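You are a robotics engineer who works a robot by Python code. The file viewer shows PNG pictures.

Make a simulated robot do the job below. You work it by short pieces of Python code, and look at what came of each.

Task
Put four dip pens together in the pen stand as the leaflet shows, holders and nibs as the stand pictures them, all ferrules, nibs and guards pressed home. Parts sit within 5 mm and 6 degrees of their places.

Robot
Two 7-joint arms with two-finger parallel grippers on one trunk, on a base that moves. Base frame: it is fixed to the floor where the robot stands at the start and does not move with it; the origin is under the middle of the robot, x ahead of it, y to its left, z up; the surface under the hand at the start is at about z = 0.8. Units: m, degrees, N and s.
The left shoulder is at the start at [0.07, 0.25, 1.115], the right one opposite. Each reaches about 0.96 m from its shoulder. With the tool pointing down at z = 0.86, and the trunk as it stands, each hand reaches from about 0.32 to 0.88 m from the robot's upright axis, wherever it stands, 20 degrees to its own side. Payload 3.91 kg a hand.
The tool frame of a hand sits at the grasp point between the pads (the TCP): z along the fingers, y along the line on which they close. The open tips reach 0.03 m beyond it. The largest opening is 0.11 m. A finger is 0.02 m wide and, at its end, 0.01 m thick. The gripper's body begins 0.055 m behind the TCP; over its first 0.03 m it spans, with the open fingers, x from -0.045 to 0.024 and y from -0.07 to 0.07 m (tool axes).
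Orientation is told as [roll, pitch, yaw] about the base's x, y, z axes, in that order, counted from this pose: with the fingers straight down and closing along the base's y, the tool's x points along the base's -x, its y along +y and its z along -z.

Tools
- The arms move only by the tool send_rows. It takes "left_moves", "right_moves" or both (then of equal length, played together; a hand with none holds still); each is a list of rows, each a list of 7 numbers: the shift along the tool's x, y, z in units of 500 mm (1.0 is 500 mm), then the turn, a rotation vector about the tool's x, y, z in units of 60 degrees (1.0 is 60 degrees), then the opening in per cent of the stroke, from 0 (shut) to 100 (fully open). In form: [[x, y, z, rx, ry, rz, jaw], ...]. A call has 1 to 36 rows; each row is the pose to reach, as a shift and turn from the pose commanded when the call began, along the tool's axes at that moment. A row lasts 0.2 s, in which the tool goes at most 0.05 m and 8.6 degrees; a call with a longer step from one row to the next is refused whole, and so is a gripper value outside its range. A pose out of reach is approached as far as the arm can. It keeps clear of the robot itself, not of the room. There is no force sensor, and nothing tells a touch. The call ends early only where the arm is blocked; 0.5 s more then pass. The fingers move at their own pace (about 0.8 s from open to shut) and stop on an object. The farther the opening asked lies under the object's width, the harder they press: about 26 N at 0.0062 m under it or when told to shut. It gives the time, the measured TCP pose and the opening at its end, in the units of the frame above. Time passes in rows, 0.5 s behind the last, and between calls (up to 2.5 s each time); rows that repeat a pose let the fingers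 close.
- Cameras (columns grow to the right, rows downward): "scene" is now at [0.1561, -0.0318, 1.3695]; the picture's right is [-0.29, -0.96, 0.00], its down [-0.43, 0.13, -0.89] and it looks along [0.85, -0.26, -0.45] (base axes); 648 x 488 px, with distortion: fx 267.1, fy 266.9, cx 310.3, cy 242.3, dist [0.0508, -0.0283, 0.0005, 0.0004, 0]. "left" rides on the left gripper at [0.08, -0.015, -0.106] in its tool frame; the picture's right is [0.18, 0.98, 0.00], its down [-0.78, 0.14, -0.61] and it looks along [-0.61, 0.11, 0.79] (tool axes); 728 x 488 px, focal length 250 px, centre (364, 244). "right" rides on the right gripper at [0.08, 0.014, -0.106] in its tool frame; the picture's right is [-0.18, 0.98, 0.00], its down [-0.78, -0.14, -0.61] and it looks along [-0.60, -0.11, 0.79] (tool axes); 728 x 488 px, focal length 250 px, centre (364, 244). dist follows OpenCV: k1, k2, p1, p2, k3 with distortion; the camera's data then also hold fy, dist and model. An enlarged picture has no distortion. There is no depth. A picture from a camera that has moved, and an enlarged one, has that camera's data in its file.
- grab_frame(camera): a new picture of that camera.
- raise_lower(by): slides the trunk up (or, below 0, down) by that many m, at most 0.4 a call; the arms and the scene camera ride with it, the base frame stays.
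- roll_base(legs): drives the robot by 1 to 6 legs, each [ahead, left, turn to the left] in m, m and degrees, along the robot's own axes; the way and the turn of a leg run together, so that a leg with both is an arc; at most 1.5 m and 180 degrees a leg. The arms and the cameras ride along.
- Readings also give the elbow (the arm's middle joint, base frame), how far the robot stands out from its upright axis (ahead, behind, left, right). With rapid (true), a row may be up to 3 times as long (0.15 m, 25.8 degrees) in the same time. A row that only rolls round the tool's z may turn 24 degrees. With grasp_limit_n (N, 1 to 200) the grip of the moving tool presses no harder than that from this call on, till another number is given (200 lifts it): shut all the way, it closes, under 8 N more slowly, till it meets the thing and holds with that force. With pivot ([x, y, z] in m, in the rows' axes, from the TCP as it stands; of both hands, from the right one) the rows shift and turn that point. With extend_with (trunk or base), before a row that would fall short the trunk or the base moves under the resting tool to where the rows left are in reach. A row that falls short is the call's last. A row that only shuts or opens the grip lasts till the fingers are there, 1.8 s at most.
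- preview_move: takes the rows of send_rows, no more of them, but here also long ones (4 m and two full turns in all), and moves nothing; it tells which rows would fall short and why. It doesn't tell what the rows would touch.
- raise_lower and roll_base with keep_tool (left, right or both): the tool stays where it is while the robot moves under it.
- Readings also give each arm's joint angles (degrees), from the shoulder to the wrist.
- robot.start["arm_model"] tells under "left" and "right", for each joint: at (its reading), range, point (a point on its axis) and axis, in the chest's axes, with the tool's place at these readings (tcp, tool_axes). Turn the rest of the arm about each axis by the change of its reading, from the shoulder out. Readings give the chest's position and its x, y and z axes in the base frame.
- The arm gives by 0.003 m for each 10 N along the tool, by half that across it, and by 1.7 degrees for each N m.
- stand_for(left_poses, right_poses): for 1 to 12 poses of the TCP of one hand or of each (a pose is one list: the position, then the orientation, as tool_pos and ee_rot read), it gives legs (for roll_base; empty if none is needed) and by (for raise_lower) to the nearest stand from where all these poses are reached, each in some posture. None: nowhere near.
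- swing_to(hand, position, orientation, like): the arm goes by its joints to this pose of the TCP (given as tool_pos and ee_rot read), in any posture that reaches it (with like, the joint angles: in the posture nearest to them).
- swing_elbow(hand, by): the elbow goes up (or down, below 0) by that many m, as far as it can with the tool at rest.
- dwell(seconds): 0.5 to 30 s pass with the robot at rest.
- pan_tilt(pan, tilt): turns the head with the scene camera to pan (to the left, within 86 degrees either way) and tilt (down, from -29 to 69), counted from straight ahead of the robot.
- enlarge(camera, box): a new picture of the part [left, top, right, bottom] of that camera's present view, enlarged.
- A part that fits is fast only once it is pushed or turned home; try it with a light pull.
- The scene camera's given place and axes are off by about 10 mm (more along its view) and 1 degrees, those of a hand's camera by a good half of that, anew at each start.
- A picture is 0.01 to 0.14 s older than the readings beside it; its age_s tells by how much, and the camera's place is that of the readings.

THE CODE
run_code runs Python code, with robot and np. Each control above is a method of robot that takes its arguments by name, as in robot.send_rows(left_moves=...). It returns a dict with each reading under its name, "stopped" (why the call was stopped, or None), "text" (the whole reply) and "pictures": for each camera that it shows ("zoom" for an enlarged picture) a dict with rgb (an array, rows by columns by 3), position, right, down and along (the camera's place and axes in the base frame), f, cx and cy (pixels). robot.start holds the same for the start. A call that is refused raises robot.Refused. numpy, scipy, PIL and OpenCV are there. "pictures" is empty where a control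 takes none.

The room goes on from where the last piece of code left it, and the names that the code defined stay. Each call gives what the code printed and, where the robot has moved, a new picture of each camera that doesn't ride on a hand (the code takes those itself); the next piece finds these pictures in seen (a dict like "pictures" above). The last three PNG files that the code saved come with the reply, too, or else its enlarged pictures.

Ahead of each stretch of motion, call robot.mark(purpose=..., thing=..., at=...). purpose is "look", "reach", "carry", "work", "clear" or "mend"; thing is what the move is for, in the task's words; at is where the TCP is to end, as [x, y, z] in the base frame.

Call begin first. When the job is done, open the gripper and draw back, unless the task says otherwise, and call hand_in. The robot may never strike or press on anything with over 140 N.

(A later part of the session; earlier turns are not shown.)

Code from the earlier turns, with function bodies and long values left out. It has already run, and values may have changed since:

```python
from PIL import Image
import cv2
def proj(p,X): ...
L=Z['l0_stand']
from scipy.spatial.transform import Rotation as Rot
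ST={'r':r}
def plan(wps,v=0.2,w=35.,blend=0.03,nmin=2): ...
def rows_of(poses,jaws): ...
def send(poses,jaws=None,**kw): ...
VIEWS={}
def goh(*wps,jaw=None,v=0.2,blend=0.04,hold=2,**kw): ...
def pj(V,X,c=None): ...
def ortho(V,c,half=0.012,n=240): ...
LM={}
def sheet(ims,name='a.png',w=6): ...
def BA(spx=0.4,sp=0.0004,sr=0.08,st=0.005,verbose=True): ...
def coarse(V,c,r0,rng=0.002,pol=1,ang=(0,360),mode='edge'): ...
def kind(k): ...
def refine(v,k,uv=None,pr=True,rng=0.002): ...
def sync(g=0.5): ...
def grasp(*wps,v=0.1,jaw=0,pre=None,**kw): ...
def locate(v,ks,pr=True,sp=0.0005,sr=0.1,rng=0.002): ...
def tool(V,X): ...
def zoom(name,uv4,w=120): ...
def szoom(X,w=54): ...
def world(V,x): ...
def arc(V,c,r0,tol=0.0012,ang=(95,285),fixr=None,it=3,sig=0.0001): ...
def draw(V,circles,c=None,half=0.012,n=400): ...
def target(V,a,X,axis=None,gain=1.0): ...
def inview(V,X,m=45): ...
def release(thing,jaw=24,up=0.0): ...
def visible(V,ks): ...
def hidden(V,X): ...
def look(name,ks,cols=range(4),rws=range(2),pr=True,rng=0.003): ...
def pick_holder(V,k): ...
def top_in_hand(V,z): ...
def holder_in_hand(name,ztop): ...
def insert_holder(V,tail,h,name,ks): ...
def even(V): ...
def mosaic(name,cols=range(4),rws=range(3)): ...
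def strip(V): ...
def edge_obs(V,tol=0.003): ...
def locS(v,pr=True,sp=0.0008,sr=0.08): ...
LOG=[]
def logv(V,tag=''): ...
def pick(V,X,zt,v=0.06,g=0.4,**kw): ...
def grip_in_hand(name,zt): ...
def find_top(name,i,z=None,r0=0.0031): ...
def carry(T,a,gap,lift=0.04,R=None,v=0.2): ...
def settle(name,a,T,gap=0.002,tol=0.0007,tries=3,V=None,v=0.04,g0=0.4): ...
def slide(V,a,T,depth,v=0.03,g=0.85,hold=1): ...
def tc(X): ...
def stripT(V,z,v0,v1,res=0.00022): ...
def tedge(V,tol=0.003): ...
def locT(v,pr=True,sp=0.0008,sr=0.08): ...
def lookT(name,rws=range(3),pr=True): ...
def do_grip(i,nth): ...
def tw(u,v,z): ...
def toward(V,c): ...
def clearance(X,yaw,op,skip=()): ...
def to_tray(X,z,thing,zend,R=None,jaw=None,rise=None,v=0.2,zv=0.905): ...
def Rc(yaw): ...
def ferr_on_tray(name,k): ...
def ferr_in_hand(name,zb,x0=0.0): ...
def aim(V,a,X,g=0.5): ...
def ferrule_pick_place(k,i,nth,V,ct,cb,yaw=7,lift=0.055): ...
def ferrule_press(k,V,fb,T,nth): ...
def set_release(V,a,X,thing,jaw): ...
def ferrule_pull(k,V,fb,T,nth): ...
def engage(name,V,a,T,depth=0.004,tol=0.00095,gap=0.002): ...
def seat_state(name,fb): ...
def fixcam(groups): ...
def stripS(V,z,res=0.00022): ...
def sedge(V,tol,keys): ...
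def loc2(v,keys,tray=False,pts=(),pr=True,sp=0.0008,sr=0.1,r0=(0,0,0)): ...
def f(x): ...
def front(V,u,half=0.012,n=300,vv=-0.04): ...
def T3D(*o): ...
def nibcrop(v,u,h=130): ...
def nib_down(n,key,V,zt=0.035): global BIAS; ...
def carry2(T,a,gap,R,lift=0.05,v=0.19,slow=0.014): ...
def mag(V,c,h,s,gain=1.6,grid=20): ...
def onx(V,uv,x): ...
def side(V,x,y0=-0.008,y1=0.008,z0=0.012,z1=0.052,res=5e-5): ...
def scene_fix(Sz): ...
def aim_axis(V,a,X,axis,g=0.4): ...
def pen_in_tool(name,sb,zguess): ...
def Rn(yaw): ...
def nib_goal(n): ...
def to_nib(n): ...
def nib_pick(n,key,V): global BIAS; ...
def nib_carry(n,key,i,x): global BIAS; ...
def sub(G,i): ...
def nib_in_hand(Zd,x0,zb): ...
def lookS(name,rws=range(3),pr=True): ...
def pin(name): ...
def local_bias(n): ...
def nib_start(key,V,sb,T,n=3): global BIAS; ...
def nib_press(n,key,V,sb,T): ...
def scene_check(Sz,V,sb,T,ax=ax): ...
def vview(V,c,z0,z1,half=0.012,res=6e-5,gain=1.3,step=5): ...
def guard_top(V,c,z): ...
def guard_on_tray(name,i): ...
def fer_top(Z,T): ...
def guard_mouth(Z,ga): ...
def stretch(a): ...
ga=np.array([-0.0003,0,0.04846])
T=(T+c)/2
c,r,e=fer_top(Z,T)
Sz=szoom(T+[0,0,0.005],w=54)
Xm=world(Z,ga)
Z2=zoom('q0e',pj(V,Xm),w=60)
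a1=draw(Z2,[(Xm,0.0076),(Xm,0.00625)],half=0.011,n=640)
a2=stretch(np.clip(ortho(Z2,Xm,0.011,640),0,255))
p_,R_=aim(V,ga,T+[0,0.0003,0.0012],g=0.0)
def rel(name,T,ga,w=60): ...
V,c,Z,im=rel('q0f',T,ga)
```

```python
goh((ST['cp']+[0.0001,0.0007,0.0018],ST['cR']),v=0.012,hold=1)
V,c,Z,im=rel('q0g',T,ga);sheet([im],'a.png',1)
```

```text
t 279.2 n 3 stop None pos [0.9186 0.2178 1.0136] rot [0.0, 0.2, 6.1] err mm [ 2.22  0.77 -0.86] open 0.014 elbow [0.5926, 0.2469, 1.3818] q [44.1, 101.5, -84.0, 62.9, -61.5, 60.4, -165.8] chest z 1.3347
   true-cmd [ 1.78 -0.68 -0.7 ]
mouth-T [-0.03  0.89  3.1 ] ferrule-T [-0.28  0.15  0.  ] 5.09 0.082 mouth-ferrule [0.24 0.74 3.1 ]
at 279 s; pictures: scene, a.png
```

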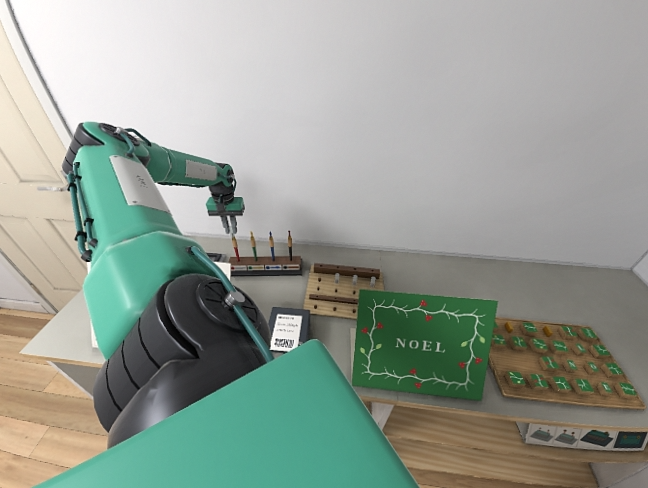

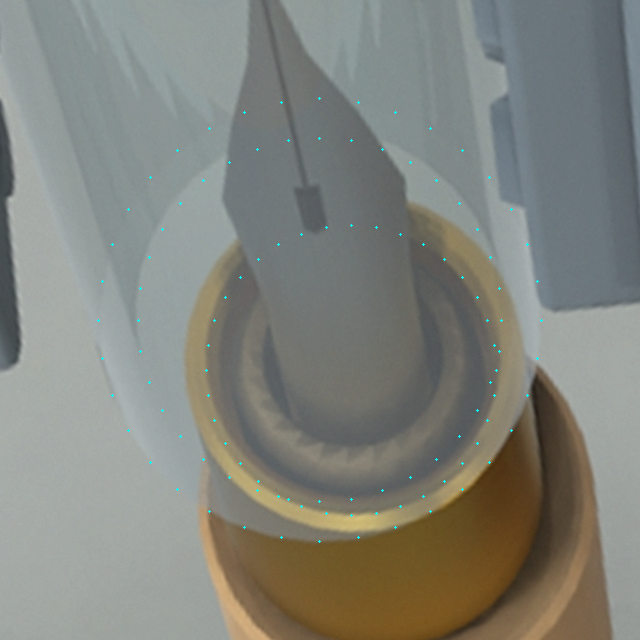

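```python
for k in range(1,len(LOG)):
    t,cp,e,q=LOG[k];d=(cp-LOG[k-1][1])*1000
    if cp[2]>0.95 and cp[0]>0.9: print(k,cp.round(3),'step',d.round(1),'err',e.round(2),'dq',(np.array(q)-np.array(LOG[k-1][3])).round(1) if np.linalg.norm(d)<9 else '')
```

```text
1 [0.941 0.013 0.952] step [  0.   -0.4 -34. ] err [0.9  0.09 1.25] dq 
4 [0.918 0.216 1.029] step [ 85.2 318.2 176.5] err [-0.41  1.34 -0.39] dq 
5 [0.918 0.215 1.01 ] step [  0.3  -0.5 -19.6] err [0.11 0.12 0.01] dq 
6 [0.918 0.216 0.963] step [ -0.2   0.4 -46.9] err [ 0.43 -0.07  0.75] dq 
9 [0.928 0.149 1.03 ] step [ 97.4 315.8 176.6] err [ 0.98 -0.51 -0.09] dq 
10 [0.927 0.149 1.009] step [ -0.8  -0.1 -20.7] err [-0.35  0.02  0.45] dq 
11 [0.928 0.148 1.009] step [ 0.6 -0.2 -0.2] err [-0.18 -0.46  0.69] dq [ 0.  -0.2  0.1 -0.2 -0.1  0.2  0. ]
12 [0.928 0.149 0.962] step [ -0.    0.3 -47.1] err [ 0.22 -0.09  1.58] dq 
15 [0.934 0.081 1.03 ] step [106.5 313.  177.3] err [ 0.6  -0.91  0.86] dq 
16 [0.935 0.081 1.009] step [  0.4  -0.1 -21.1] err [ 0.02 -0.68 -0.94] dq 
17 [0.935 0.081 0.964] step [  0.2   0.2 -45. ] err [ 0.23 -0.45 -0.21] dq 
20 [0.942 0.014 1.03 ] step [117.4 310.3 176.9] err [ 1.66 -1.43 -0.33] dq 
21 [0.942 0.014 1.009] step [ -0.1   0.4 -20.6] err [ 1.65 -0.79 -1.35] dq 
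22 [0.942 0.014 1.01 ] step [-0.3 -0.1  0.8] err [ 0.78  0.04 -0.2 ] dq [-0.1  0.3  0.1  0.4  0.1  0.1  0.1]
23 [0.942 0.013 0.963] step [  0.4  -0.5 -47. ] err [ 1.29  0.1  -0.61] dq 
24 [0.942 0.013 0.956] step [-0.3  0.  -7.5] err [ 0.34 -1.29  0.68] dq [-0.5 -0.3 -0.3 -0.1  0.1 -0.7  0.2]
27 [0.918 0.216 1.014] step [ 75.4 292.2 175. ] err [ 1.37  0.01 -1.11] dq 
28 [0.918 0.216 0.996] step [ -0.6   0.2 -18.1] err [ 1.29 -1.06 -0.92] dq 
29 [0.917 0.217 0.996] step [-0.2  0.6  0.1] err [ 0.97 -0.96 -0.41] dq [0.  0.2 0.  0.2 0.  0.  0. ]
30 [0.918 0.217 0.99 ] step [ 0.2 -0.1 -6.1] err [ 0.61 -1.05 -0.03] dq [-0.1 -0.4 -0.7 -0.2  0.4 -0.7 -0.1]
31 [0.918 0.217 0.979] step [  0.2   0.1 -11.2] err [-0.86 -0.58  3.77] dq 
32 [0.918 0.217 0.976] step [ 0.4  0.  -3.5] err [-0.67  0.1   6.93] dq [ 0.  -0.3 -0.1 -0.4  0.2 -0.1 -0.3]
33 [0.918 0.216 0.986] step [-0.5 -0.4 10.6] err [ 1.31 -0.16  0.3 ] dq 
36 [0.926 0.148 1.014] step [ 31.4 223.  173.8] err [ 0.15 -1.31 -0.5 ] dq 
37 [0.925 0.149 0.995] step [ -0.2   0.5 -18.4] err [ 1.41 -0.3   0.35] dq 
38 [0.925 0.148 0.995] step [-0.7 -0.4 -0.4] err [ 0.98 -1.15 -0.68] dq [-0.1  0.1 -0.1  0.4  0.  -0.3  0.3]
39 [0.925 0.149 0.995] step [0.3 0.5 0.6] err [ 0.33 -0.51 -0.22] dq [ 0.   0.1  0.   0.   0.1  0.1 -0.2]
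40 [0.925 0.148 0.989] step [ 0.4 -0.4 -6.1] err [ 1.42 -1.27  0.25] dq [-0.2 -0.6 -0.3 -0.6  0.1 -0.5 -0.1]
41 [0.925 0.149 0.975] step [ -0.6   0.4 -14.1] err [ 0.79 -1.65  6.44] dq 
42 [0.925 0.148 0.985] step [ 0.5 -0.6  9.4] err [ 0.51 -0.22 -0.7 ] dq 
45 [0.936 0.081 1.015] step [ 61.3 213.9 175.4] err [ 0.63 -1.47 -0.15] dq 
46 [0.935 0.082 0.997] step [ -0.6   0.5 -18.2] err [ 1.82 -0.39 -0.45] dq 
47 [0.934 0.081 0.997] step [-0.6 -0.5  0.2] err [ 1.34 -0.83 -0.64] dq [ 0.   0.1  0.   0.4 -0.1 -0.1  0.3]
48 [0.935 0.081 0.991] step [ 0.3  0.2 -6. ] err [ 0.86 -0.67  0.06] dq [-0.4 -0.1 -0.4 -0.1  0.3 -0.7 -0.1]
49 [0.935 0.081 0.977] step [  0.2  -0.  -14.2] err [0.71 0.08 6.03] dq 
50 [0.935 0.081 0.987] step [-0.   0.   9.3] err [ 0.67 -0.8   0.09] dq 
51 [0.935 0.081 1.044] step [ 0.1  0.  57.3] err [ 1.84 -0.5  -0.23] dq 
55 [0.942 0.014 1.016] step [180.9 262.  176.2] err [ 2.55 -0.16 -0.4 ] dq 
56 [0.942 0.014 1.016] step [0. 0. 0.] err [ 2.88 -0.03 -0.64] dq [0. 0. 0. 0. 0. 0. 0.]
57 [0.942 0.014 1.016] step [0. 0. 0.] err [ 2.85 -0.06 -0.7 ] dq [0. 0. 0. 0. 0. 0. 0.]
58 [0.942 0.014 1.016] step [0. 0. 0.] err [ 2.77 -0.04 -0.69] dq [0. 0. 0. 0. 0. 0. 0.]
59 [0.942 0.014 1.016] step [0. 0. 0.] err [ 3.04 -0.16  0.78] dq [0. 0. 0. 0. 0. 0. 0.]
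60 [0.94  0.014 0.996] step [ -1.7  -0.3 -20.4] err [ 1.27 -1.25  0.37] dq 
61 [0.941 0.015 0.996] step [0.8 0.6 0.1] err [ 1.11 -1.6   0.76] dq [ 0.1  0.   0.1 -0.2  0.   0.1 -0.1]
62 [0.941 0.015 0.99 ] step [ 0.   0.1 -6.2] err [ 1.66 -1.55  0.62] dq [-0.4 -0.5 -0.2 -0.6  0.1 -0.6 -0.3]
63 [0.941 0.015 0.976] step [ -0.3   0.1 -13.8] err [ 1.04 -2.03  7.45] dq 
64 [0.941 0.015 0.986] step [ 0.1  0.  10.2] err [ 1.51 -1.06  0.12] dq 
68 [0.916 0.22  1.021] step [126.3 380.9 168.8] err [ 1.75 -0.56  1.99] dq 
69 [0.913 0.22  1.008] step [ -2.2  -0.1 -12.5] err [ 1.63 -1.06  0.76] dq 
70 [0.914 0.22  1.003] step [ 0.3  0.4 -5.2] err [ 2.49 -1.7   0.51] dq [-0.1 -0.7 -0.4 -0.6  0.4 -0.5 -0.2]
71 [0.913 0.221 0.993] step [ -0.6   0.6 -10.5] err [ 1.85 -0.29  4.58] dq 
72 [0.913 0.22  0.99 ] step [ 0.  -0.4 -3. ] err [ 0.91 -0.62  7.32] dq [-0.1  0.1  0.   0.3  0.  -0.5  0.3]
73 [0.913 0.221 1.   ] step [-0.1  0.2 10.2] err [ 1.48 -0.28  0.46] dq 
77 [0.921 0.154 1.023] step [138.7 444.8 170.6] err [ 1.95  0.42 -0.8 ] dq 
78 [0.922 0.153 1.01 ] step [  0.5  -0.8 -13.5] err [ 1.02 -0.62 -0.9 ] dq 
79 [0.922 0.154 1.01 ] step [0.5 0.4 0.3] err [ 1.52  0.07 -0.31] dq [ 0.  -0.1  0.1 -0.3  0.1  0.1 -0.3]
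80 [0.922 0.153 1.005] step [-0.2 -0.6 -5.5] err [ 1.36 -0.19  0.5 ] dq [-0.2 -0.3 -0.3 -0.1  0.1 -0.5  0.1]
81 [0.922 0.153 0.992] step [  0.    0.1 -12.9] err [ 0.63 -0.86  6.17] dq 
82 [0.922 0.153 1.001] step [-0.2  0.2  9.4] err [ 1.4  -0.47  1.47] dq 
87 [0.93  0.086 1.023] step [140.1 182.  170.9] err [ 2.99  0.27 -1.28] dq 
88 [0.93  0.086 1.01 ] step [  0.4  -0.2 -12.7] err [ 2.75  1.06 -0.32] dq 
89 [0.93  0.085 1.009] step [-0.4 -0.8 -0.7] err [ 2.22  0.87 -0.43] dq [-0.1  0.  -0.1  0.1 -0.1 -0.1  0.2]
90 [0.93  0.085 1.004] step [ 0.2  0.1 -5.1] err [1.96 0.62 0.47] dq [-0.2 -0.3 -0.2 -0.2  0.1 -0.4 -0.1]
91 [0.93  0.085 0.991] step [  0.1   0.1 -13. ] err [ 1.98 -0.82  6.13] dq 
92 [0.93  0.085 1.001] step [-0.4  0.2  9.4] err [ 0.92 -0.3  -0.21] dq 
96 [0.938 0.02  1.021] step [152.8 245.5 168.8] err [ 1.51  0.04 -1.26] dq 
97 [0.938 0.019 1.009] step [ -0.   -1.  -12.9] err [ 3.   -0.89 -0.8 ] dq 
98 [0.937 0.017 1.008] step [-0.6 -1.9 -0.9] err [1.94 0.53 0.19] dq [-0.1  0.2  0.   0.5  0.  -0.1  0.3]
99 [0.937 0.019 1.008] step [0.2 1.5 0. ] err [1.36 0.08 0.31] dq [-0.1  0.1  0.   0.1  0.1 -0.2 -0.1]
100 [0.937 0.019 1.002] step [ 0.2  0.4 -5.3] err [ 1.9  -0.7   1.34] dq [-0.2 -0.5 -0.1 -0.5  0.  -0.3 -0.1]
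101 [0.937 0.019 0.989] step [ -0.2   0.2 -13. ] err [ 1.83 -0.3   6.7 ] dq 
102 [0.937 0.019 0.999] step [-0.3  0.1  9.6] err [ 1.5  -0.88  0.18] dq 
105 [0.917 0.216 1.046] step [ 39.3 319.8 189.6] err [ 2.63 -0.61 -1.33] dq 
106 [0.916 0.216 1.014] step [ -0.2   0.1 -32.7] err [ 2.17 -0.66 -1.26] dq 
107 [0.916 0.216 1.007] step [-0.1  0.1 -6.3] err [ 1.65 -0.57  2.84] dq [-0.2 -0.1 -0.3  0.1  0.2 -0.7  0.1]
108 [0.916 0.216 1.013] step [0.1 0.3 5.2] err [ 2.06 -1.41 -2.02] dq [ 0.   0.1  0.3  0.1 -0.2  0.3  0.1]
109 [0.916 0.217 1.014] step [0.1 0.7 1.8] err [ 1.78 -0.68 -0.7 ] dq [0.  0.3 0.2 0.1 0.  0.2 0. ]
at 279 s; pictures: none, as the robot has not moved
```

```python
T=c.copy()
robot.mark(purpose='work',thing='press the guard home on the red pen',at=[float(T[0]),float(T[1]),1.002])
BIAS=(0.0019,-0.0008,-0.0008)
slide(V,ga,T,0.003,v=0.012,g=0.3)
V,c,Z,im=rel('q0h',T,ga);sheet([im],'a.png',1)
```

```text
t 280.3 n 5 stop None pos [0.9175 0.2154 1.0105] rot [-0.2, 0.0, 6.0] err mm [ 1.44 -0.97  2.07] open 0.014 elbow [0.5927, 0.2442, 1.3771] q [44.0, 101.2, -84.5, 62.8, -61.2, 59.8, -166.0] chest z 1.336
   true-cmd [ 1.28 -0.17  1.72]
mouth-T [-0.39  0.54 -0.51] ferrule-T [-0.22  0.59  0.  ] 5.08 0.073 mouth-ferrule [-0.17 -0.05 -0.51]
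at 280 s; pictures: scene, a.png
```

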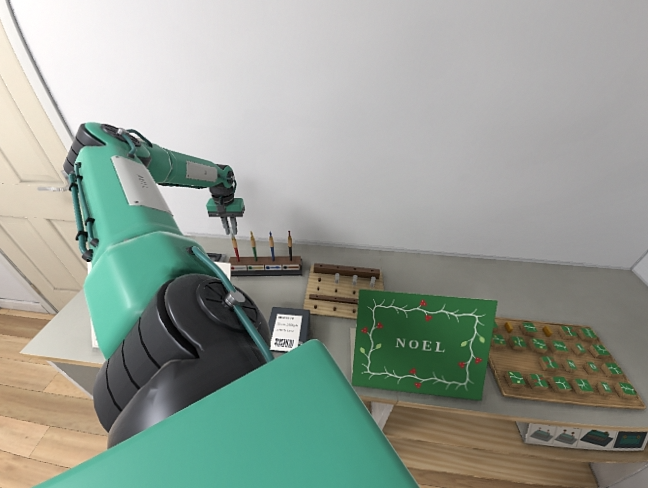

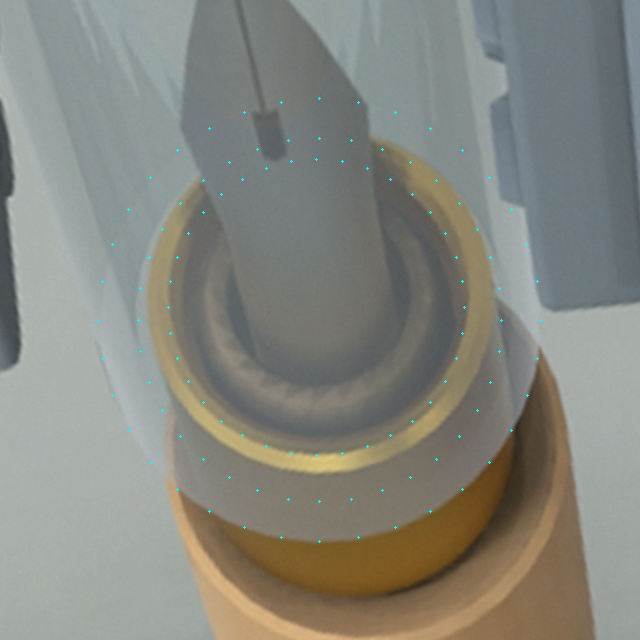

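```python
goh((ST['cp']+[0.0023,-0.0002,0.0012],ST['cR']),v=0.008,hold=1)
V,c,Z,im=rel('q0i',T,ga);sheet([im],'a.png',1)
```

```text
t 281.2 n 4 stop None pos [0.9204 0.2158 1.0107] rot [-0.2, 0.1, 6.0] err mm [ 2.04 -0.37  1.07] open 0.014 elbow [0.5919, 0.2454, 1.3782] q [44.0, 100.8, -84.2, 61.8, -61.1, 60.3, -166.4] chest z 1.3359
   true-cmd [2.26 1.04 0.4 ]
mouth-T [ 2.82  1.54 -0.63] ferrule-T [2.98 1.61 0.  ] 5.05 0.057 mouth-ferrule [-0.16 -0.06 -0.63]
at 281 s; pictures: scene, a.png
```

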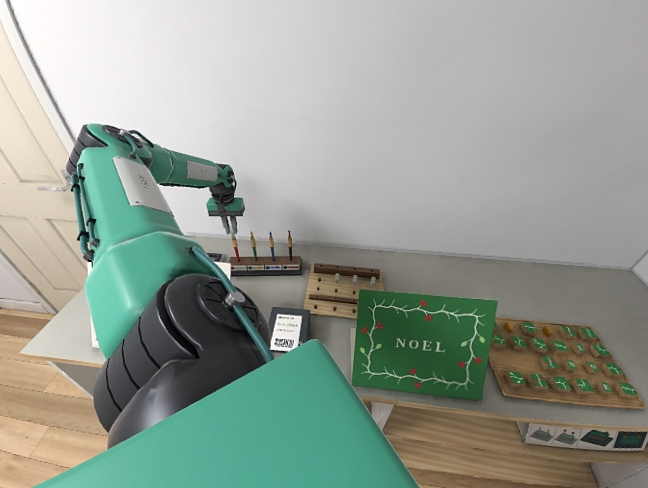

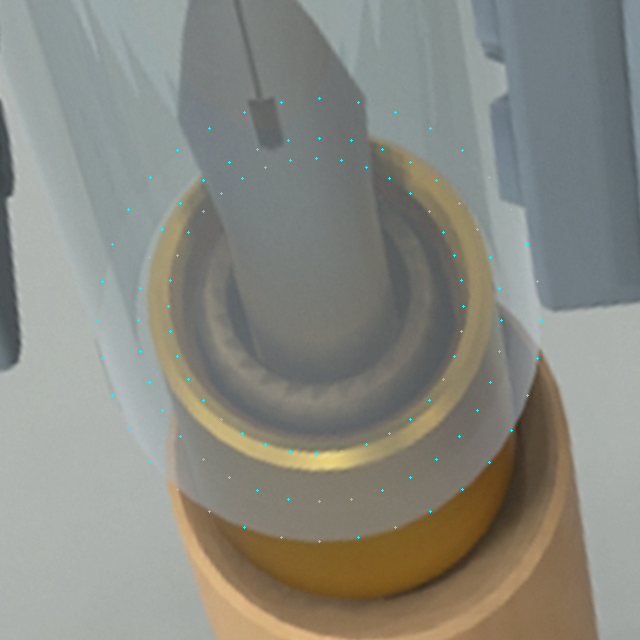

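```python
import os,glob
print([ (f,os.path.getsize(f)) for f in glob.glob('*.png')])
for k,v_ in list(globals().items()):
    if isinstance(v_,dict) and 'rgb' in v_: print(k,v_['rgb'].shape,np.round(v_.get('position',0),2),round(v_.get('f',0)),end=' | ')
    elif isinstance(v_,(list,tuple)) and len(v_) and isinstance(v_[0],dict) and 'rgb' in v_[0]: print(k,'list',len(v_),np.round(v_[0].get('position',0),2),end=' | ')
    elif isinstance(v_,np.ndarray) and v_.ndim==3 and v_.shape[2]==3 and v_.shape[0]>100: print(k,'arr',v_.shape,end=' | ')
Sz2=szoom(T+[0,0,0.005],w=54)
def crop(S,X,h=50,s=6):
    u,v=proj(scene_fix(S),X);return mag(S,(u,v),h,s,gain=1.2,grid=20)
sheet([crop(Sz,T),crop(Sz2,T)],'a.png',2)
```

```text
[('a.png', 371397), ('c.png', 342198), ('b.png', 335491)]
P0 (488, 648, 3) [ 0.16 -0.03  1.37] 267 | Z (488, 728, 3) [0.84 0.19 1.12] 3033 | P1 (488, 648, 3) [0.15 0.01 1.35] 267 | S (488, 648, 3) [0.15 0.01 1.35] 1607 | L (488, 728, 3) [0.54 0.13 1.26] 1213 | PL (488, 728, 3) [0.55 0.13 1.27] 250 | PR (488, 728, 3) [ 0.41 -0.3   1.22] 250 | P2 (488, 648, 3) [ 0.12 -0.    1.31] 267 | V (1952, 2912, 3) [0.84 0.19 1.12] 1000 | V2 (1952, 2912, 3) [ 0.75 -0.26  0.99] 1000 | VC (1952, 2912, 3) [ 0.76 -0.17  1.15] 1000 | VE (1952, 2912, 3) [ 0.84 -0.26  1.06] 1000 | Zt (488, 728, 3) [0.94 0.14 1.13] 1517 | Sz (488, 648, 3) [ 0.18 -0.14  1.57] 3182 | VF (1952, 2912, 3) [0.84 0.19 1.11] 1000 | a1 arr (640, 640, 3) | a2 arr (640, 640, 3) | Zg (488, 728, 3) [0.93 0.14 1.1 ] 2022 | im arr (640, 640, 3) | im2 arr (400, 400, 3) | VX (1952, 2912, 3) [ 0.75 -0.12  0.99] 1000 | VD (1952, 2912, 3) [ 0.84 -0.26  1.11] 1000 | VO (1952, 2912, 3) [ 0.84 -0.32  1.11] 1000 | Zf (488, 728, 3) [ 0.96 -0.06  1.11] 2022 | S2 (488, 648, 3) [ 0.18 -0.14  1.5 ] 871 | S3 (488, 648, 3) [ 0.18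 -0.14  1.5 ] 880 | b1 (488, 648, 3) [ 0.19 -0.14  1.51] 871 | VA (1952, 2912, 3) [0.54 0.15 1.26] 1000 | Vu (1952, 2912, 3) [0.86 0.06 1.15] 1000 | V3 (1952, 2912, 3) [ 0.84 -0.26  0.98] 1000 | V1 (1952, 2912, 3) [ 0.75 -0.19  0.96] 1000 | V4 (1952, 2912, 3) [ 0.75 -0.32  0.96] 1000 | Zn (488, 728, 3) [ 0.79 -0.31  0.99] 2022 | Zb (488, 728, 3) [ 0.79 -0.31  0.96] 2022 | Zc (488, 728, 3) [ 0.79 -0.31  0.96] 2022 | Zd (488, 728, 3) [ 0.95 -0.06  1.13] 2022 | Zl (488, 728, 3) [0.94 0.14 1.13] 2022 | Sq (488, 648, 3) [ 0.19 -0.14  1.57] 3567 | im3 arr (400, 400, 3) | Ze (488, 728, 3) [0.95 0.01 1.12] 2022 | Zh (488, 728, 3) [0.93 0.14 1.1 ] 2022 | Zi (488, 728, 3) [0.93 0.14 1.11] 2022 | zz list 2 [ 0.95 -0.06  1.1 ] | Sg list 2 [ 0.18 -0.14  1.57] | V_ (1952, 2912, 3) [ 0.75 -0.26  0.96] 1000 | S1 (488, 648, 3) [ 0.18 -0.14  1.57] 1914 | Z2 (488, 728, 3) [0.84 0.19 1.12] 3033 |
at 281 s; pictures: a.png
```

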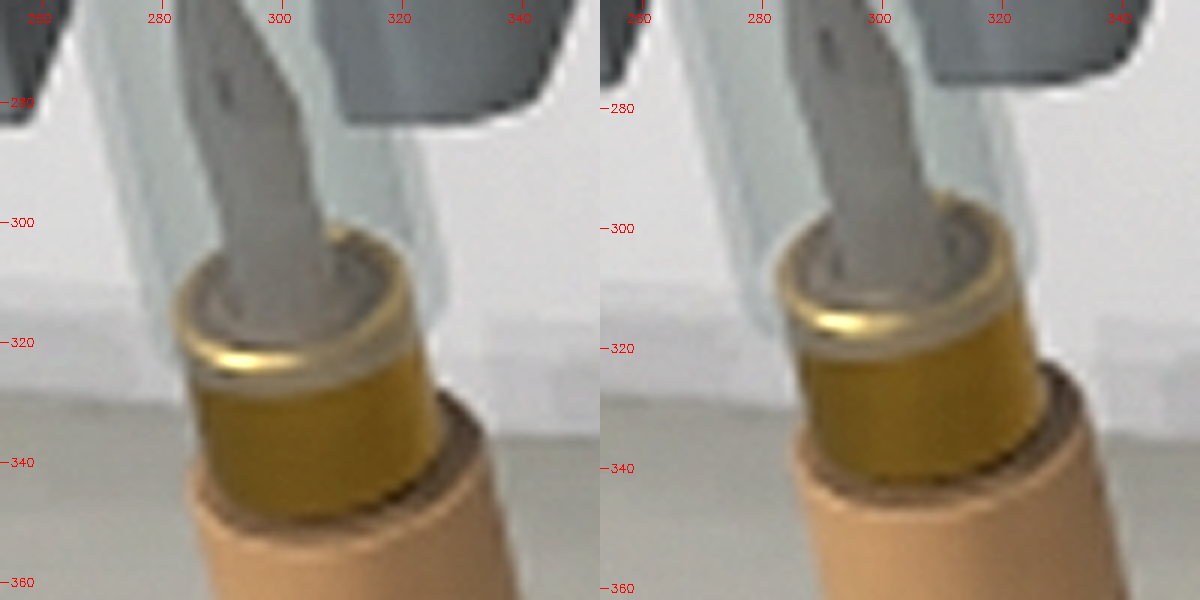

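```python
def match(A,B,box,s=6,rng=14):
    g=lambda S:cv2.resize(S['rgb'].astype(np.float32),None,fx=s,fy=s,interpolation=cv2.INTER_CUBIC)
    a,b=g(A),g(B);l,t,r_,b_=[x*s for x in box];R_=rng*s
    M=cv2.matchTemplate(b[t-R_:b_+R_,l-R_:r_+R_],a[t:b_,l:r_],cv2.TM_CCOEFF_NORMED);i,j=np.unravel_index(M.argmax(),M.shape)
    return np.array([j-R_,i-R_])/s,M.max()
df,s1=match(Sz,Sz2,(312,240,360,290));df2,s3=match(Sz,Sz2,(212,240,262,290));dp,s2=match(Sz,Sz2,(285,303,320,326))
print(df,df2,dp,s1,s3,s2)
Sf=scene_fix(Sz2);J=np.array([(proj(Sf,T+0.001*e_)-proj(Sf,T)) for e_ in np.eye(3)]).T
Ve,Vi=VIEWS['q0e'],V
# ferrule's shift seen by the hand camera, in the plane of the mouth
uv_e=pj(Ve,world(Ve,[-0.0007253,0.0007876,0.0480812]));uv_i=pj(Vi,c)
Jh=np.array([(pj(Vi,c+0.001*e_)-pj(Vi,c)) for e_ in np.eye(3)]).T
A=np.r_[J/0.25,Jh/0.25];b=np.r_[(dp-(df+df2)/2)/0.25,(uv_i-uv_e)/0.25]
x,res,_,_=np.linalg.lstsq(A,b,rcond=None);print('ferrule shift rel. hand, mm',x,A@x-b,np.sqrt(np.diag(np.linalg.inv(A.T@A))))
Image.fromarray(L['rgb']).resize((1456,976),Image.LANCZOS).save('a.png')
```

```text
[-1.8333 -7.1667] [-1.8333 -7.1667] [ 0.5    -7.3333] 0.99752814 0.99699545 0.95360816
ferrule shift rel. hand, mm [-0.152  -0.775   0.2195] [-0.6048  0.3003 -0.3653  0.1304] [0.1017 0.0477 0.1586]
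at 281 s; pictures: a.png
```

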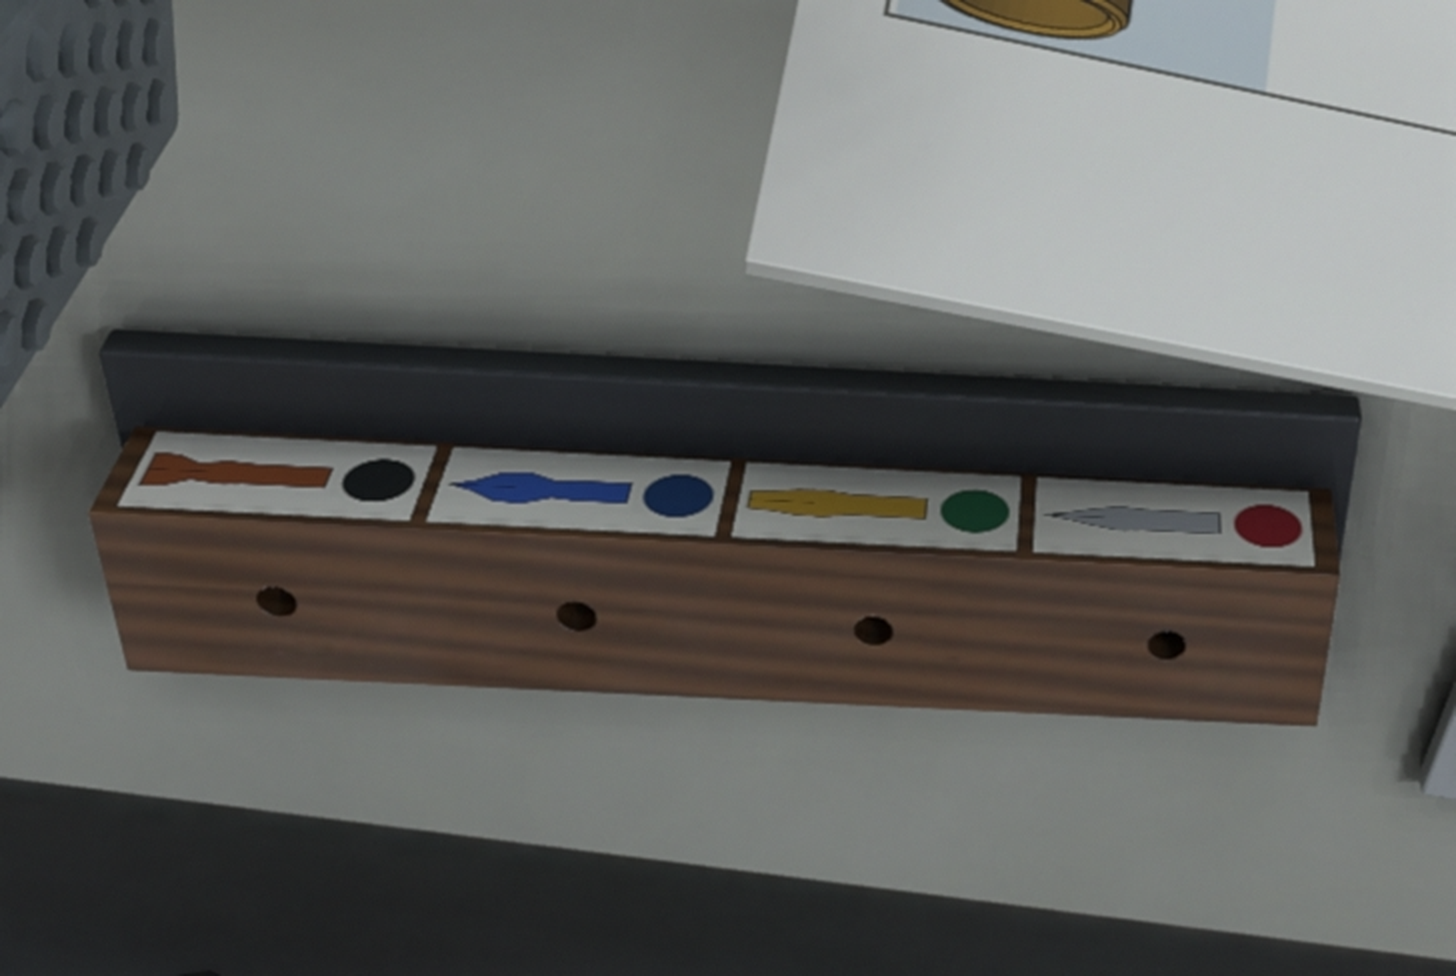

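```python
BIAS=(0.0018,-0.0003,-0.0008)
a1=aim(V,ga,T+[0.0005,0.0003,-0.0030],g=0.0);a2=aim(V,ga,T+[0,0,-0.0070],g=0.0)
P=plan([a1,a2],v=0.012,blend=0.002);send(P+[P[-1]])
V,c,Z,im=rel('q0j',T,ga);sheet([im],'a.png',1)
Sz3=szoom(T+[0,0,0.005],w=54);Image.fromarray(crop(Sz3,T,h=80,s=4)).save('b.png')
```

```text
t 282.7 n 5 stop None pos [0.9165 0.2161 1.0095] rot [0.0, -0.2, 6.1] err mm [0.5  0.14 5.04] open 0.014 elbow [0.593, 0.2456, 1.3784] q [43.9, 101.1, -84.5, 62.6, -61.0, 59.5, -166.1] chest z 1.3349
   true-cmd [1.66 0.03 5.8 ]
mouth-T [ 0.12  0.41 -0.39] ferrule-T [0.41 0.47 0.  ] 5.07 0.068 mouth-ferrule [-0.29 -0.06 -0.39]
at 283 s; pictures: scene, a.png, b.png
```

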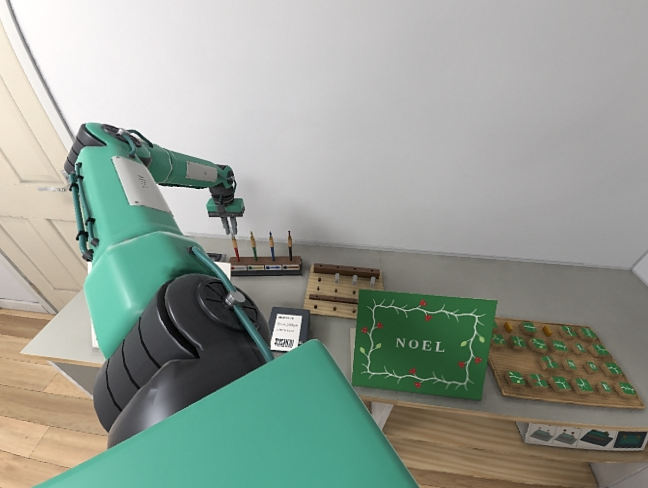

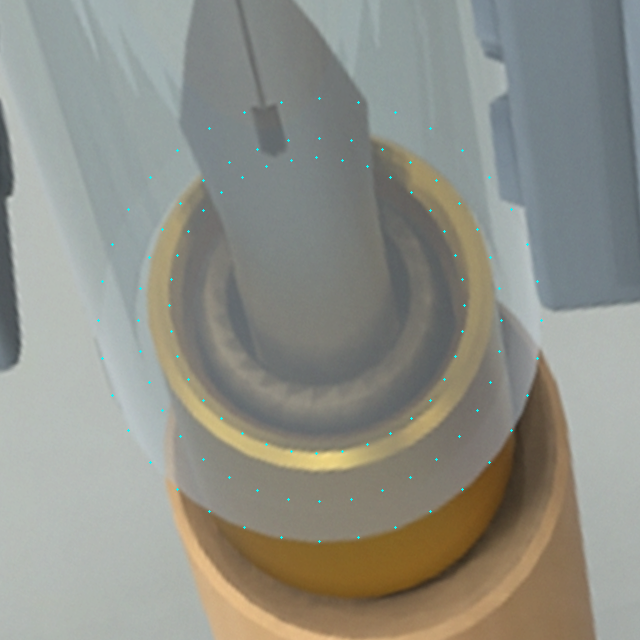

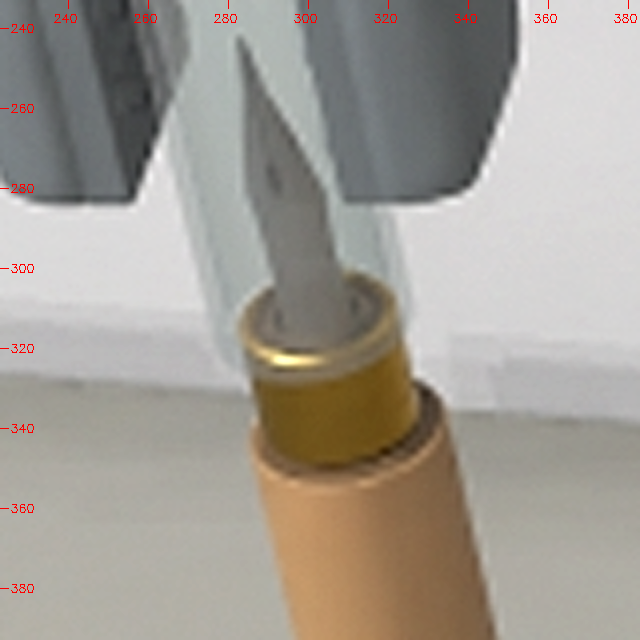

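```python
print('rest lean',((T-LM['h0'])*1000).round(2))
robot.mark(purpose='mend',thing='slip the guard over the ferrule rim',at=[float(T[0])+0.005,float(T[1]),1.010])
BIAS=(0.0020,-0.0002,-0.0008)
a1=aim(V,ga,T+[0.001,0.0003,-0.0019],g=0.0);a2=aim(V,ga,T+[0.0052,0.0005,-0.0019],g=0.0)
P=plan([a1,a2],v=0.012,blend=0.002);send(P+[P[-1]])
def rel(name,T,ga,w=60):
    V=lookS(name,range(2),pr=False);logv(V);Xm=world(V,ga)
    Z=zoom(name,pj(V,Xm),w=w);c,r,e=fer_top(Z,np.array([Xm[0],Xm[1],T[2]]))
    print('mouth-T',((Xm-T)*1000).round(2),'ferrule-T',((c-T)*1000).round(2),round(r*1000,2),round(e,3),'mouth-ferrule',((Xm-c)*1000).round(2),'dpose',((V['p']-V['tp'])*1000).round(2))
    return V,c,Z,draw(Z,[(Xm,0.0076),(Xm,0.00625),(c,r)],half=0.011,n=640)
V,c,Z,im=rel('q0k',T,ga);sheet([im],'a.png',1)
```

```text
rest lean [ -0.54  -0.32 117.89]
t 284.3 n 6 stop None pos [0.9218 0.2162 1.011 ] rot [-0.1, 0.1, 6.0] err mm [ 1.05 -0.09  1.44] open 0.014 elbow [0.5921, 0.2433, 1.3733] q [43.9, 100.6, -84.0, 61.6, -61.2, 60.4, -166.4] chest z 1.3356
   true-cmd [ 1.05 -0.26  0.49]
mouth-T [ 3.96  0.39 -0.61] ferrule-T [4.19 0.43 0.  ] 5.03 0.07 mouth-ferrule [-0.23 -0.04 -0.61] dpose [-0.01 -0.18 -0.95]
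at 284 s; pictures: scene, a.png
```

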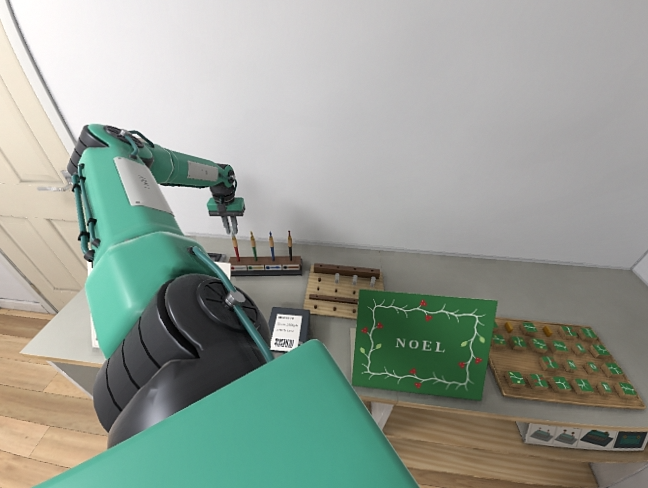

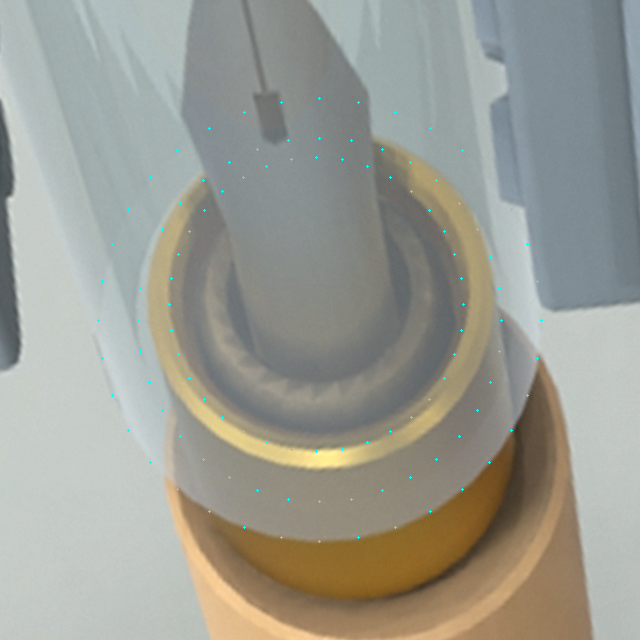

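```python
h0=LM['h0']
Zh=zoom('q0k',pj(V,h0),w=60)
ims=[np.clip(ortho(v_,h0,0.009,500)*2.2,0,255).astype(np.uint8) for v_ in (VIEWS['q0g'],VIEWS['q0k'],Zh)]
ims2=[np.clip(ortho(v_,LM['h1'],0.009,500)*2.2,0,255).astype(np.uint8) for v_ in (VIEWS['q0k'],VIEWS['q0a'])]+[np.clip(ortho(VIEWS['q0a'],LM['h3'],0.009,500)*2.2,0,255).astype(np.uint8)]
sheet(ims+ims2,'a.png',3)
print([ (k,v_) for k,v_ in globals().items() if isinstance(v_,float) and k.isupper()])
```

```text
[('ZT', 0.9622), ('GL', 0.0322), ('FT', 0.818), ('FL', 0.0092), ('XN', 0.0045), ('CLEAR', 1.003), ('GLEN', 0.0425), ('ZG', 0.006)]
at 284 s; pictures: a.png
```

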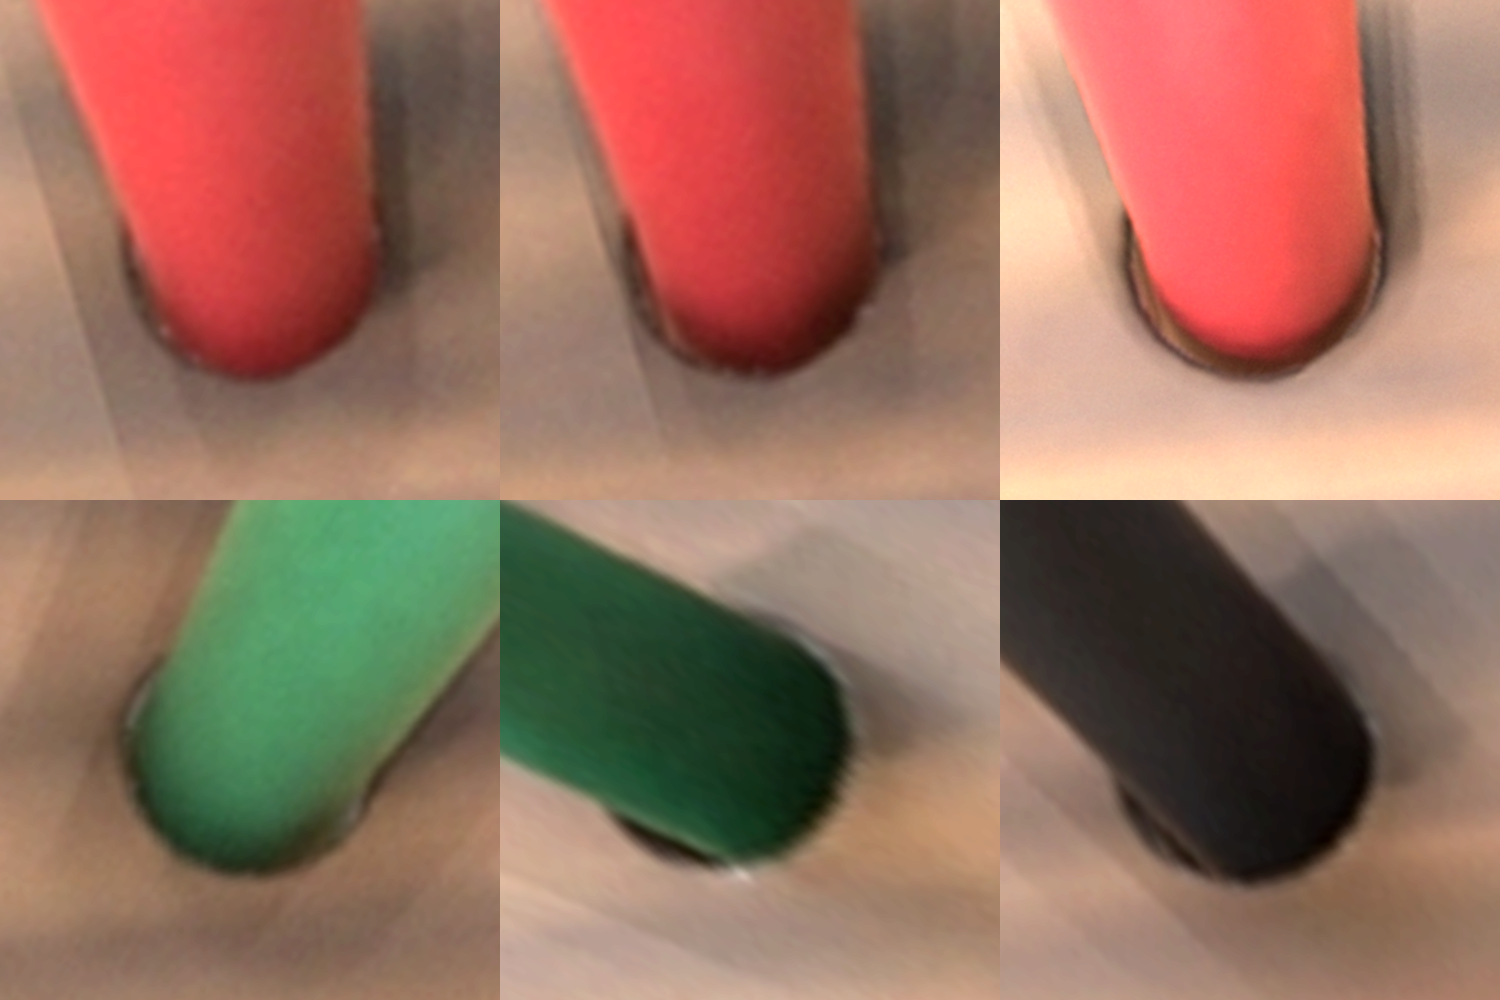

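```python
ZR=0.9617
R6=Rc(6);EXD=np.array([np.cos(np.radians(6)),np.sin(np.radians(6)),0]);EYD=np.array([-EXD[1],EXD[0],0])
def gpose(T,ga,s,h,th,R0=None):
    "pose that puts the guard's mouth s mm beyond and h mm above the ferrule's top, its top leaning th degrees to the front"
    R=Rot.from_rotvec(-np.radians(th)*EYD).as_matrix()@(R6 if R0 is None else R0)
    return np.array([T[0],T[1],ZR])+s*1e-3*EXD+[0,0,h*1e-3]-R@ga-np.array(BIAS),R
Tr=T+[0.0003,0.0001,0];Tr[2]=ZR
BIAS=(0.0018,-0.0004,-0.0008)
path=[(3.6,-1.6,2),(2.7,-1.8,4.5),(1.9,-2.0,7),(1.5,-1.6,8),(1.4,-0.6,8),(1.4,-0.1,8),(1.4,0.0,8),(1.4,-0.5,8),(1.3,-1.5,7.5),(1.0,-2.5,6),(0.6,-3.0,4),(0.6,-3.0,4)]
P=[gpose(Tr,ga,*w) for w in path]
print([(p_[0]-ST['cp']).round(4) for p_ in P])
r=robot.preview_move(left_moves=[[float(x) for x in row] for row in rows_of(P,[0]*len(P))]);print(r['text'])
r=robot.preview_move(left_moves=[[float(x) for x in row] for row in rows_of(P[:5],[0]*5)]);print(r['text'])
print([(j['range']) for j in robot.start['arm_model']['left']['joints']] if 'joints' in robot.start['arm_model']['left'] else robot.start['arm_model']['left'])
```

```text
[array([-0.0026, -0.0001, -0.0002]), array([-0.0056, -0.0004, -0.0006]), array([-0.0085, -0.0007, -0.001 ]), array([-0.0097, -0.0008, -0.0007]), array([-0.0098, -0.0009,  0.0003]), array([-0.0098, -0.0009,  0.0008]), array([-0.0098, -0.0009,  0.0009]), array([-0.0098, -0.0009,  0.0004]), array([-0.0095, -0.0008, -0.0006]), array([-0.0086, -0.0007, -0.0014]), array([-0.0073, -0.0006, -0.0017]), array([-0.0073, -0.0006, -0.0017])]
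every row is in reach
every row is in reach
{'at': [101.39, 28.13, -71.24, 82.36, -82.67, 114.94, -122.48], 'range': [[-66.0, 170.0], [-23.0, 147.0], [-147.0, 147.0], [2.0, 144.0], [-164.0, 164.0], [-115.0, 115.0], [-172.0, 172.0]], 'point': [[0.0655, 0.1752, 0.0005], [0.0655, 0.2508, 0.0004], [0.1692, 0.3074, 0.0217], [0.4185, 0.4227, 0.0794], [0.492, 0.3438, 0.1322], [0.6137, 0.1514, 0.2393], [0.6142, 0.1514, 0.1843]], 'axis': [[0.0, -1.0, 0.0007], [-0.2013, 0.0007, 0.9795], [-0.8639, -0.4715, -0.1772], [0.3391, -0.2843, -0.8967], [-0.484, 0.7647, -0.4255], [0.8434, 0.5373, 0.0063], [-0.0076, 0.0002, 1.0]], 'slides': [False, False, False, False, False, False, False], 'tcp': [0.6152, 0.1513, 0.0493], 'tool_axes': [[-1.0, -0.0004, -0.0076], [-0.0004, 1.0, -0.0002], [0.0076, -0.0002, -1.0]]}
at 284 s; pictures: scene
```

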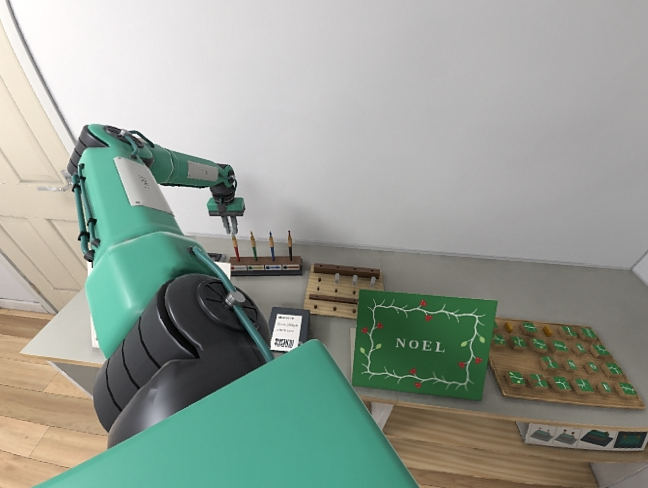

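```python
robot.mark(purpose='mend',thing='hook the guard round the ferrule and roll it on',at=[float(x) for x in P[-1][0]])
send(P)
V=lookS('q0l');logv(V);Xm=world(V,ga);print('mouth-Tr',((Xm-Tr)*1000).round(2))
Z=zoom('q0l',pj(V,Xm),w=60)
sheet([draw(Z,[(Xm,0.0076),(Xm,0.00625)],half=0.011,n=640)],'a.png',1)
Sz3=szoom(T+[0,0,0.005],w=54);Image.fromarray(crop(Sz3,T,h=80,s=4)).save('b.png')
```

```text
t 286.9 n 12 stop None pos [0.9135 0.2155 1.011 ] rot [-0.2, -4.0, 6.2] err mm [ 0.05 -0.2   3.18] open 0.014 elbow [0.5821, 0.2524, 1.3909] q [43.0, 103.5, -85.0, 67.6, -62.5, 53.8, -163.0] chest z 1.3356
q0l dpose [ 0.62 -0.81 -0.86 -0.02 -0.    0.1 ] {'back': (0.01, 48), 'left': (0.02, 24), 'right': (-0.0, 19), 'label': (0.0, 59)}
   true-cmd [ 0.67 -1.01  2.32]
mouth-Tr [-0.51 -0.71  0.12]
at 287 s; pictures: scene, a.png, b.png
```

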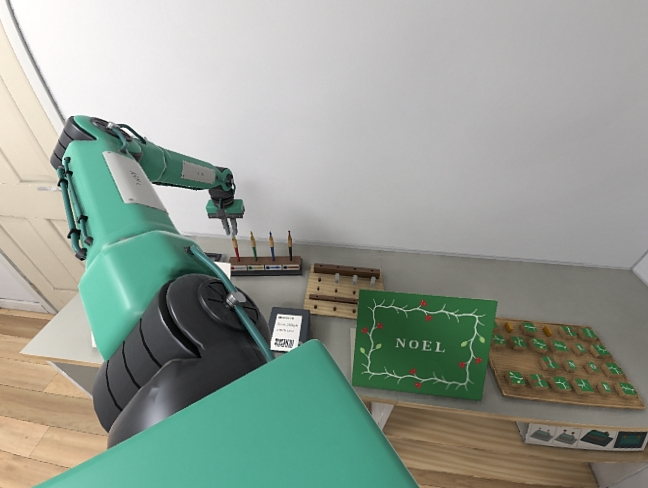

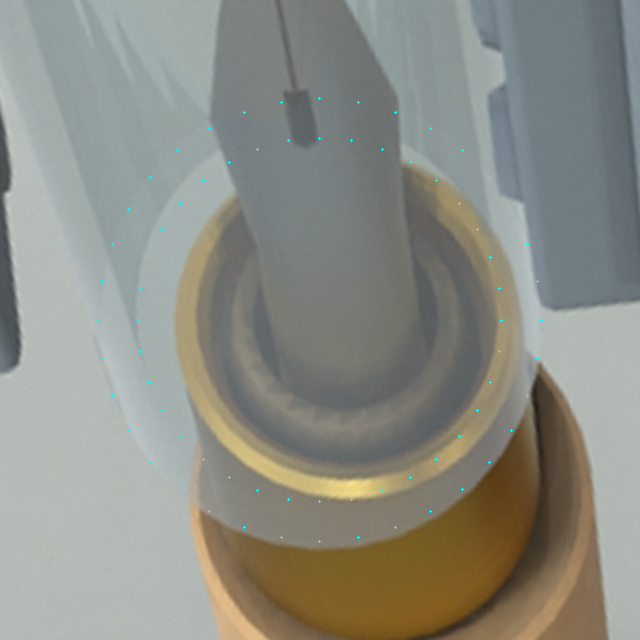

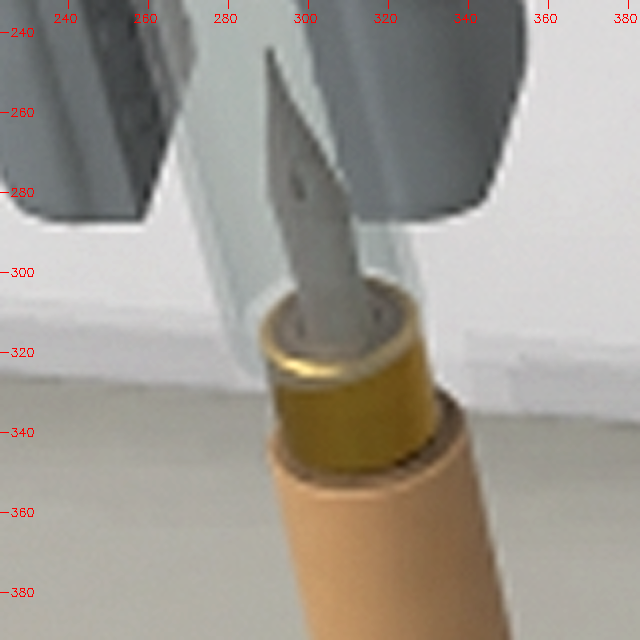

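```python
def dpose(T,ga,dxy,h,th=0):
    p,R=gpose(T,ga,0,h,th);return p+np.array([dxy[0],dxy[1],0])*1e-3,R
BIAS=(0.0016,-0.0005,-0.0006)
u=np.array([-0.18,-0.98])
P=[dpose(Tr,ga,u*s,h,th) for s,h,th in [(1.5,-1.8,3),(3,-1.6,1.5),(4.7,-1.7,0.3),(6.2,-1.8,0),(7,-1.9,0),(7,-1.9,0)]]
robot.mark(purpose='mend',thing='slip the guard over the ferrule rim',at=[float(x) for x in P[-1][0]])
send(P)
V,c,Z,im=rel('q0m',Tr,ga)
Zh=zoom('q0m',pj(V,h0),w=60)
sheet([im,np.clip(ortho(Zh,h0,0.009,640)*2.2,0,255).astype(np.uint8)],'a.png',2)
```

```text
t 288.2 n 6 stop None pos [0.9166 0.21   1.0087] rot [-0.1, 0.1, 6.0] err mm [ 1.45  0.77 -0.16] open 0.014 elbow [0.5937, 0.2443, 1.3797] q [43.1, 101.1, -83.4, 63.5, -61.6, 59.7, -165.1] chest z 1.3356
   true-cmd [2.31 0.51 0.03]
mouth-T [-0.65 -6.   -1.27] ferrule-T [-1.05 -5.17  0.  ] 5.08 0.066 mouth-ferrule [ 0.4  -0.83 -1.27] dpose [ 0.86 -0.26  0.19]
at 288 s; pictures: scene, a.png
```

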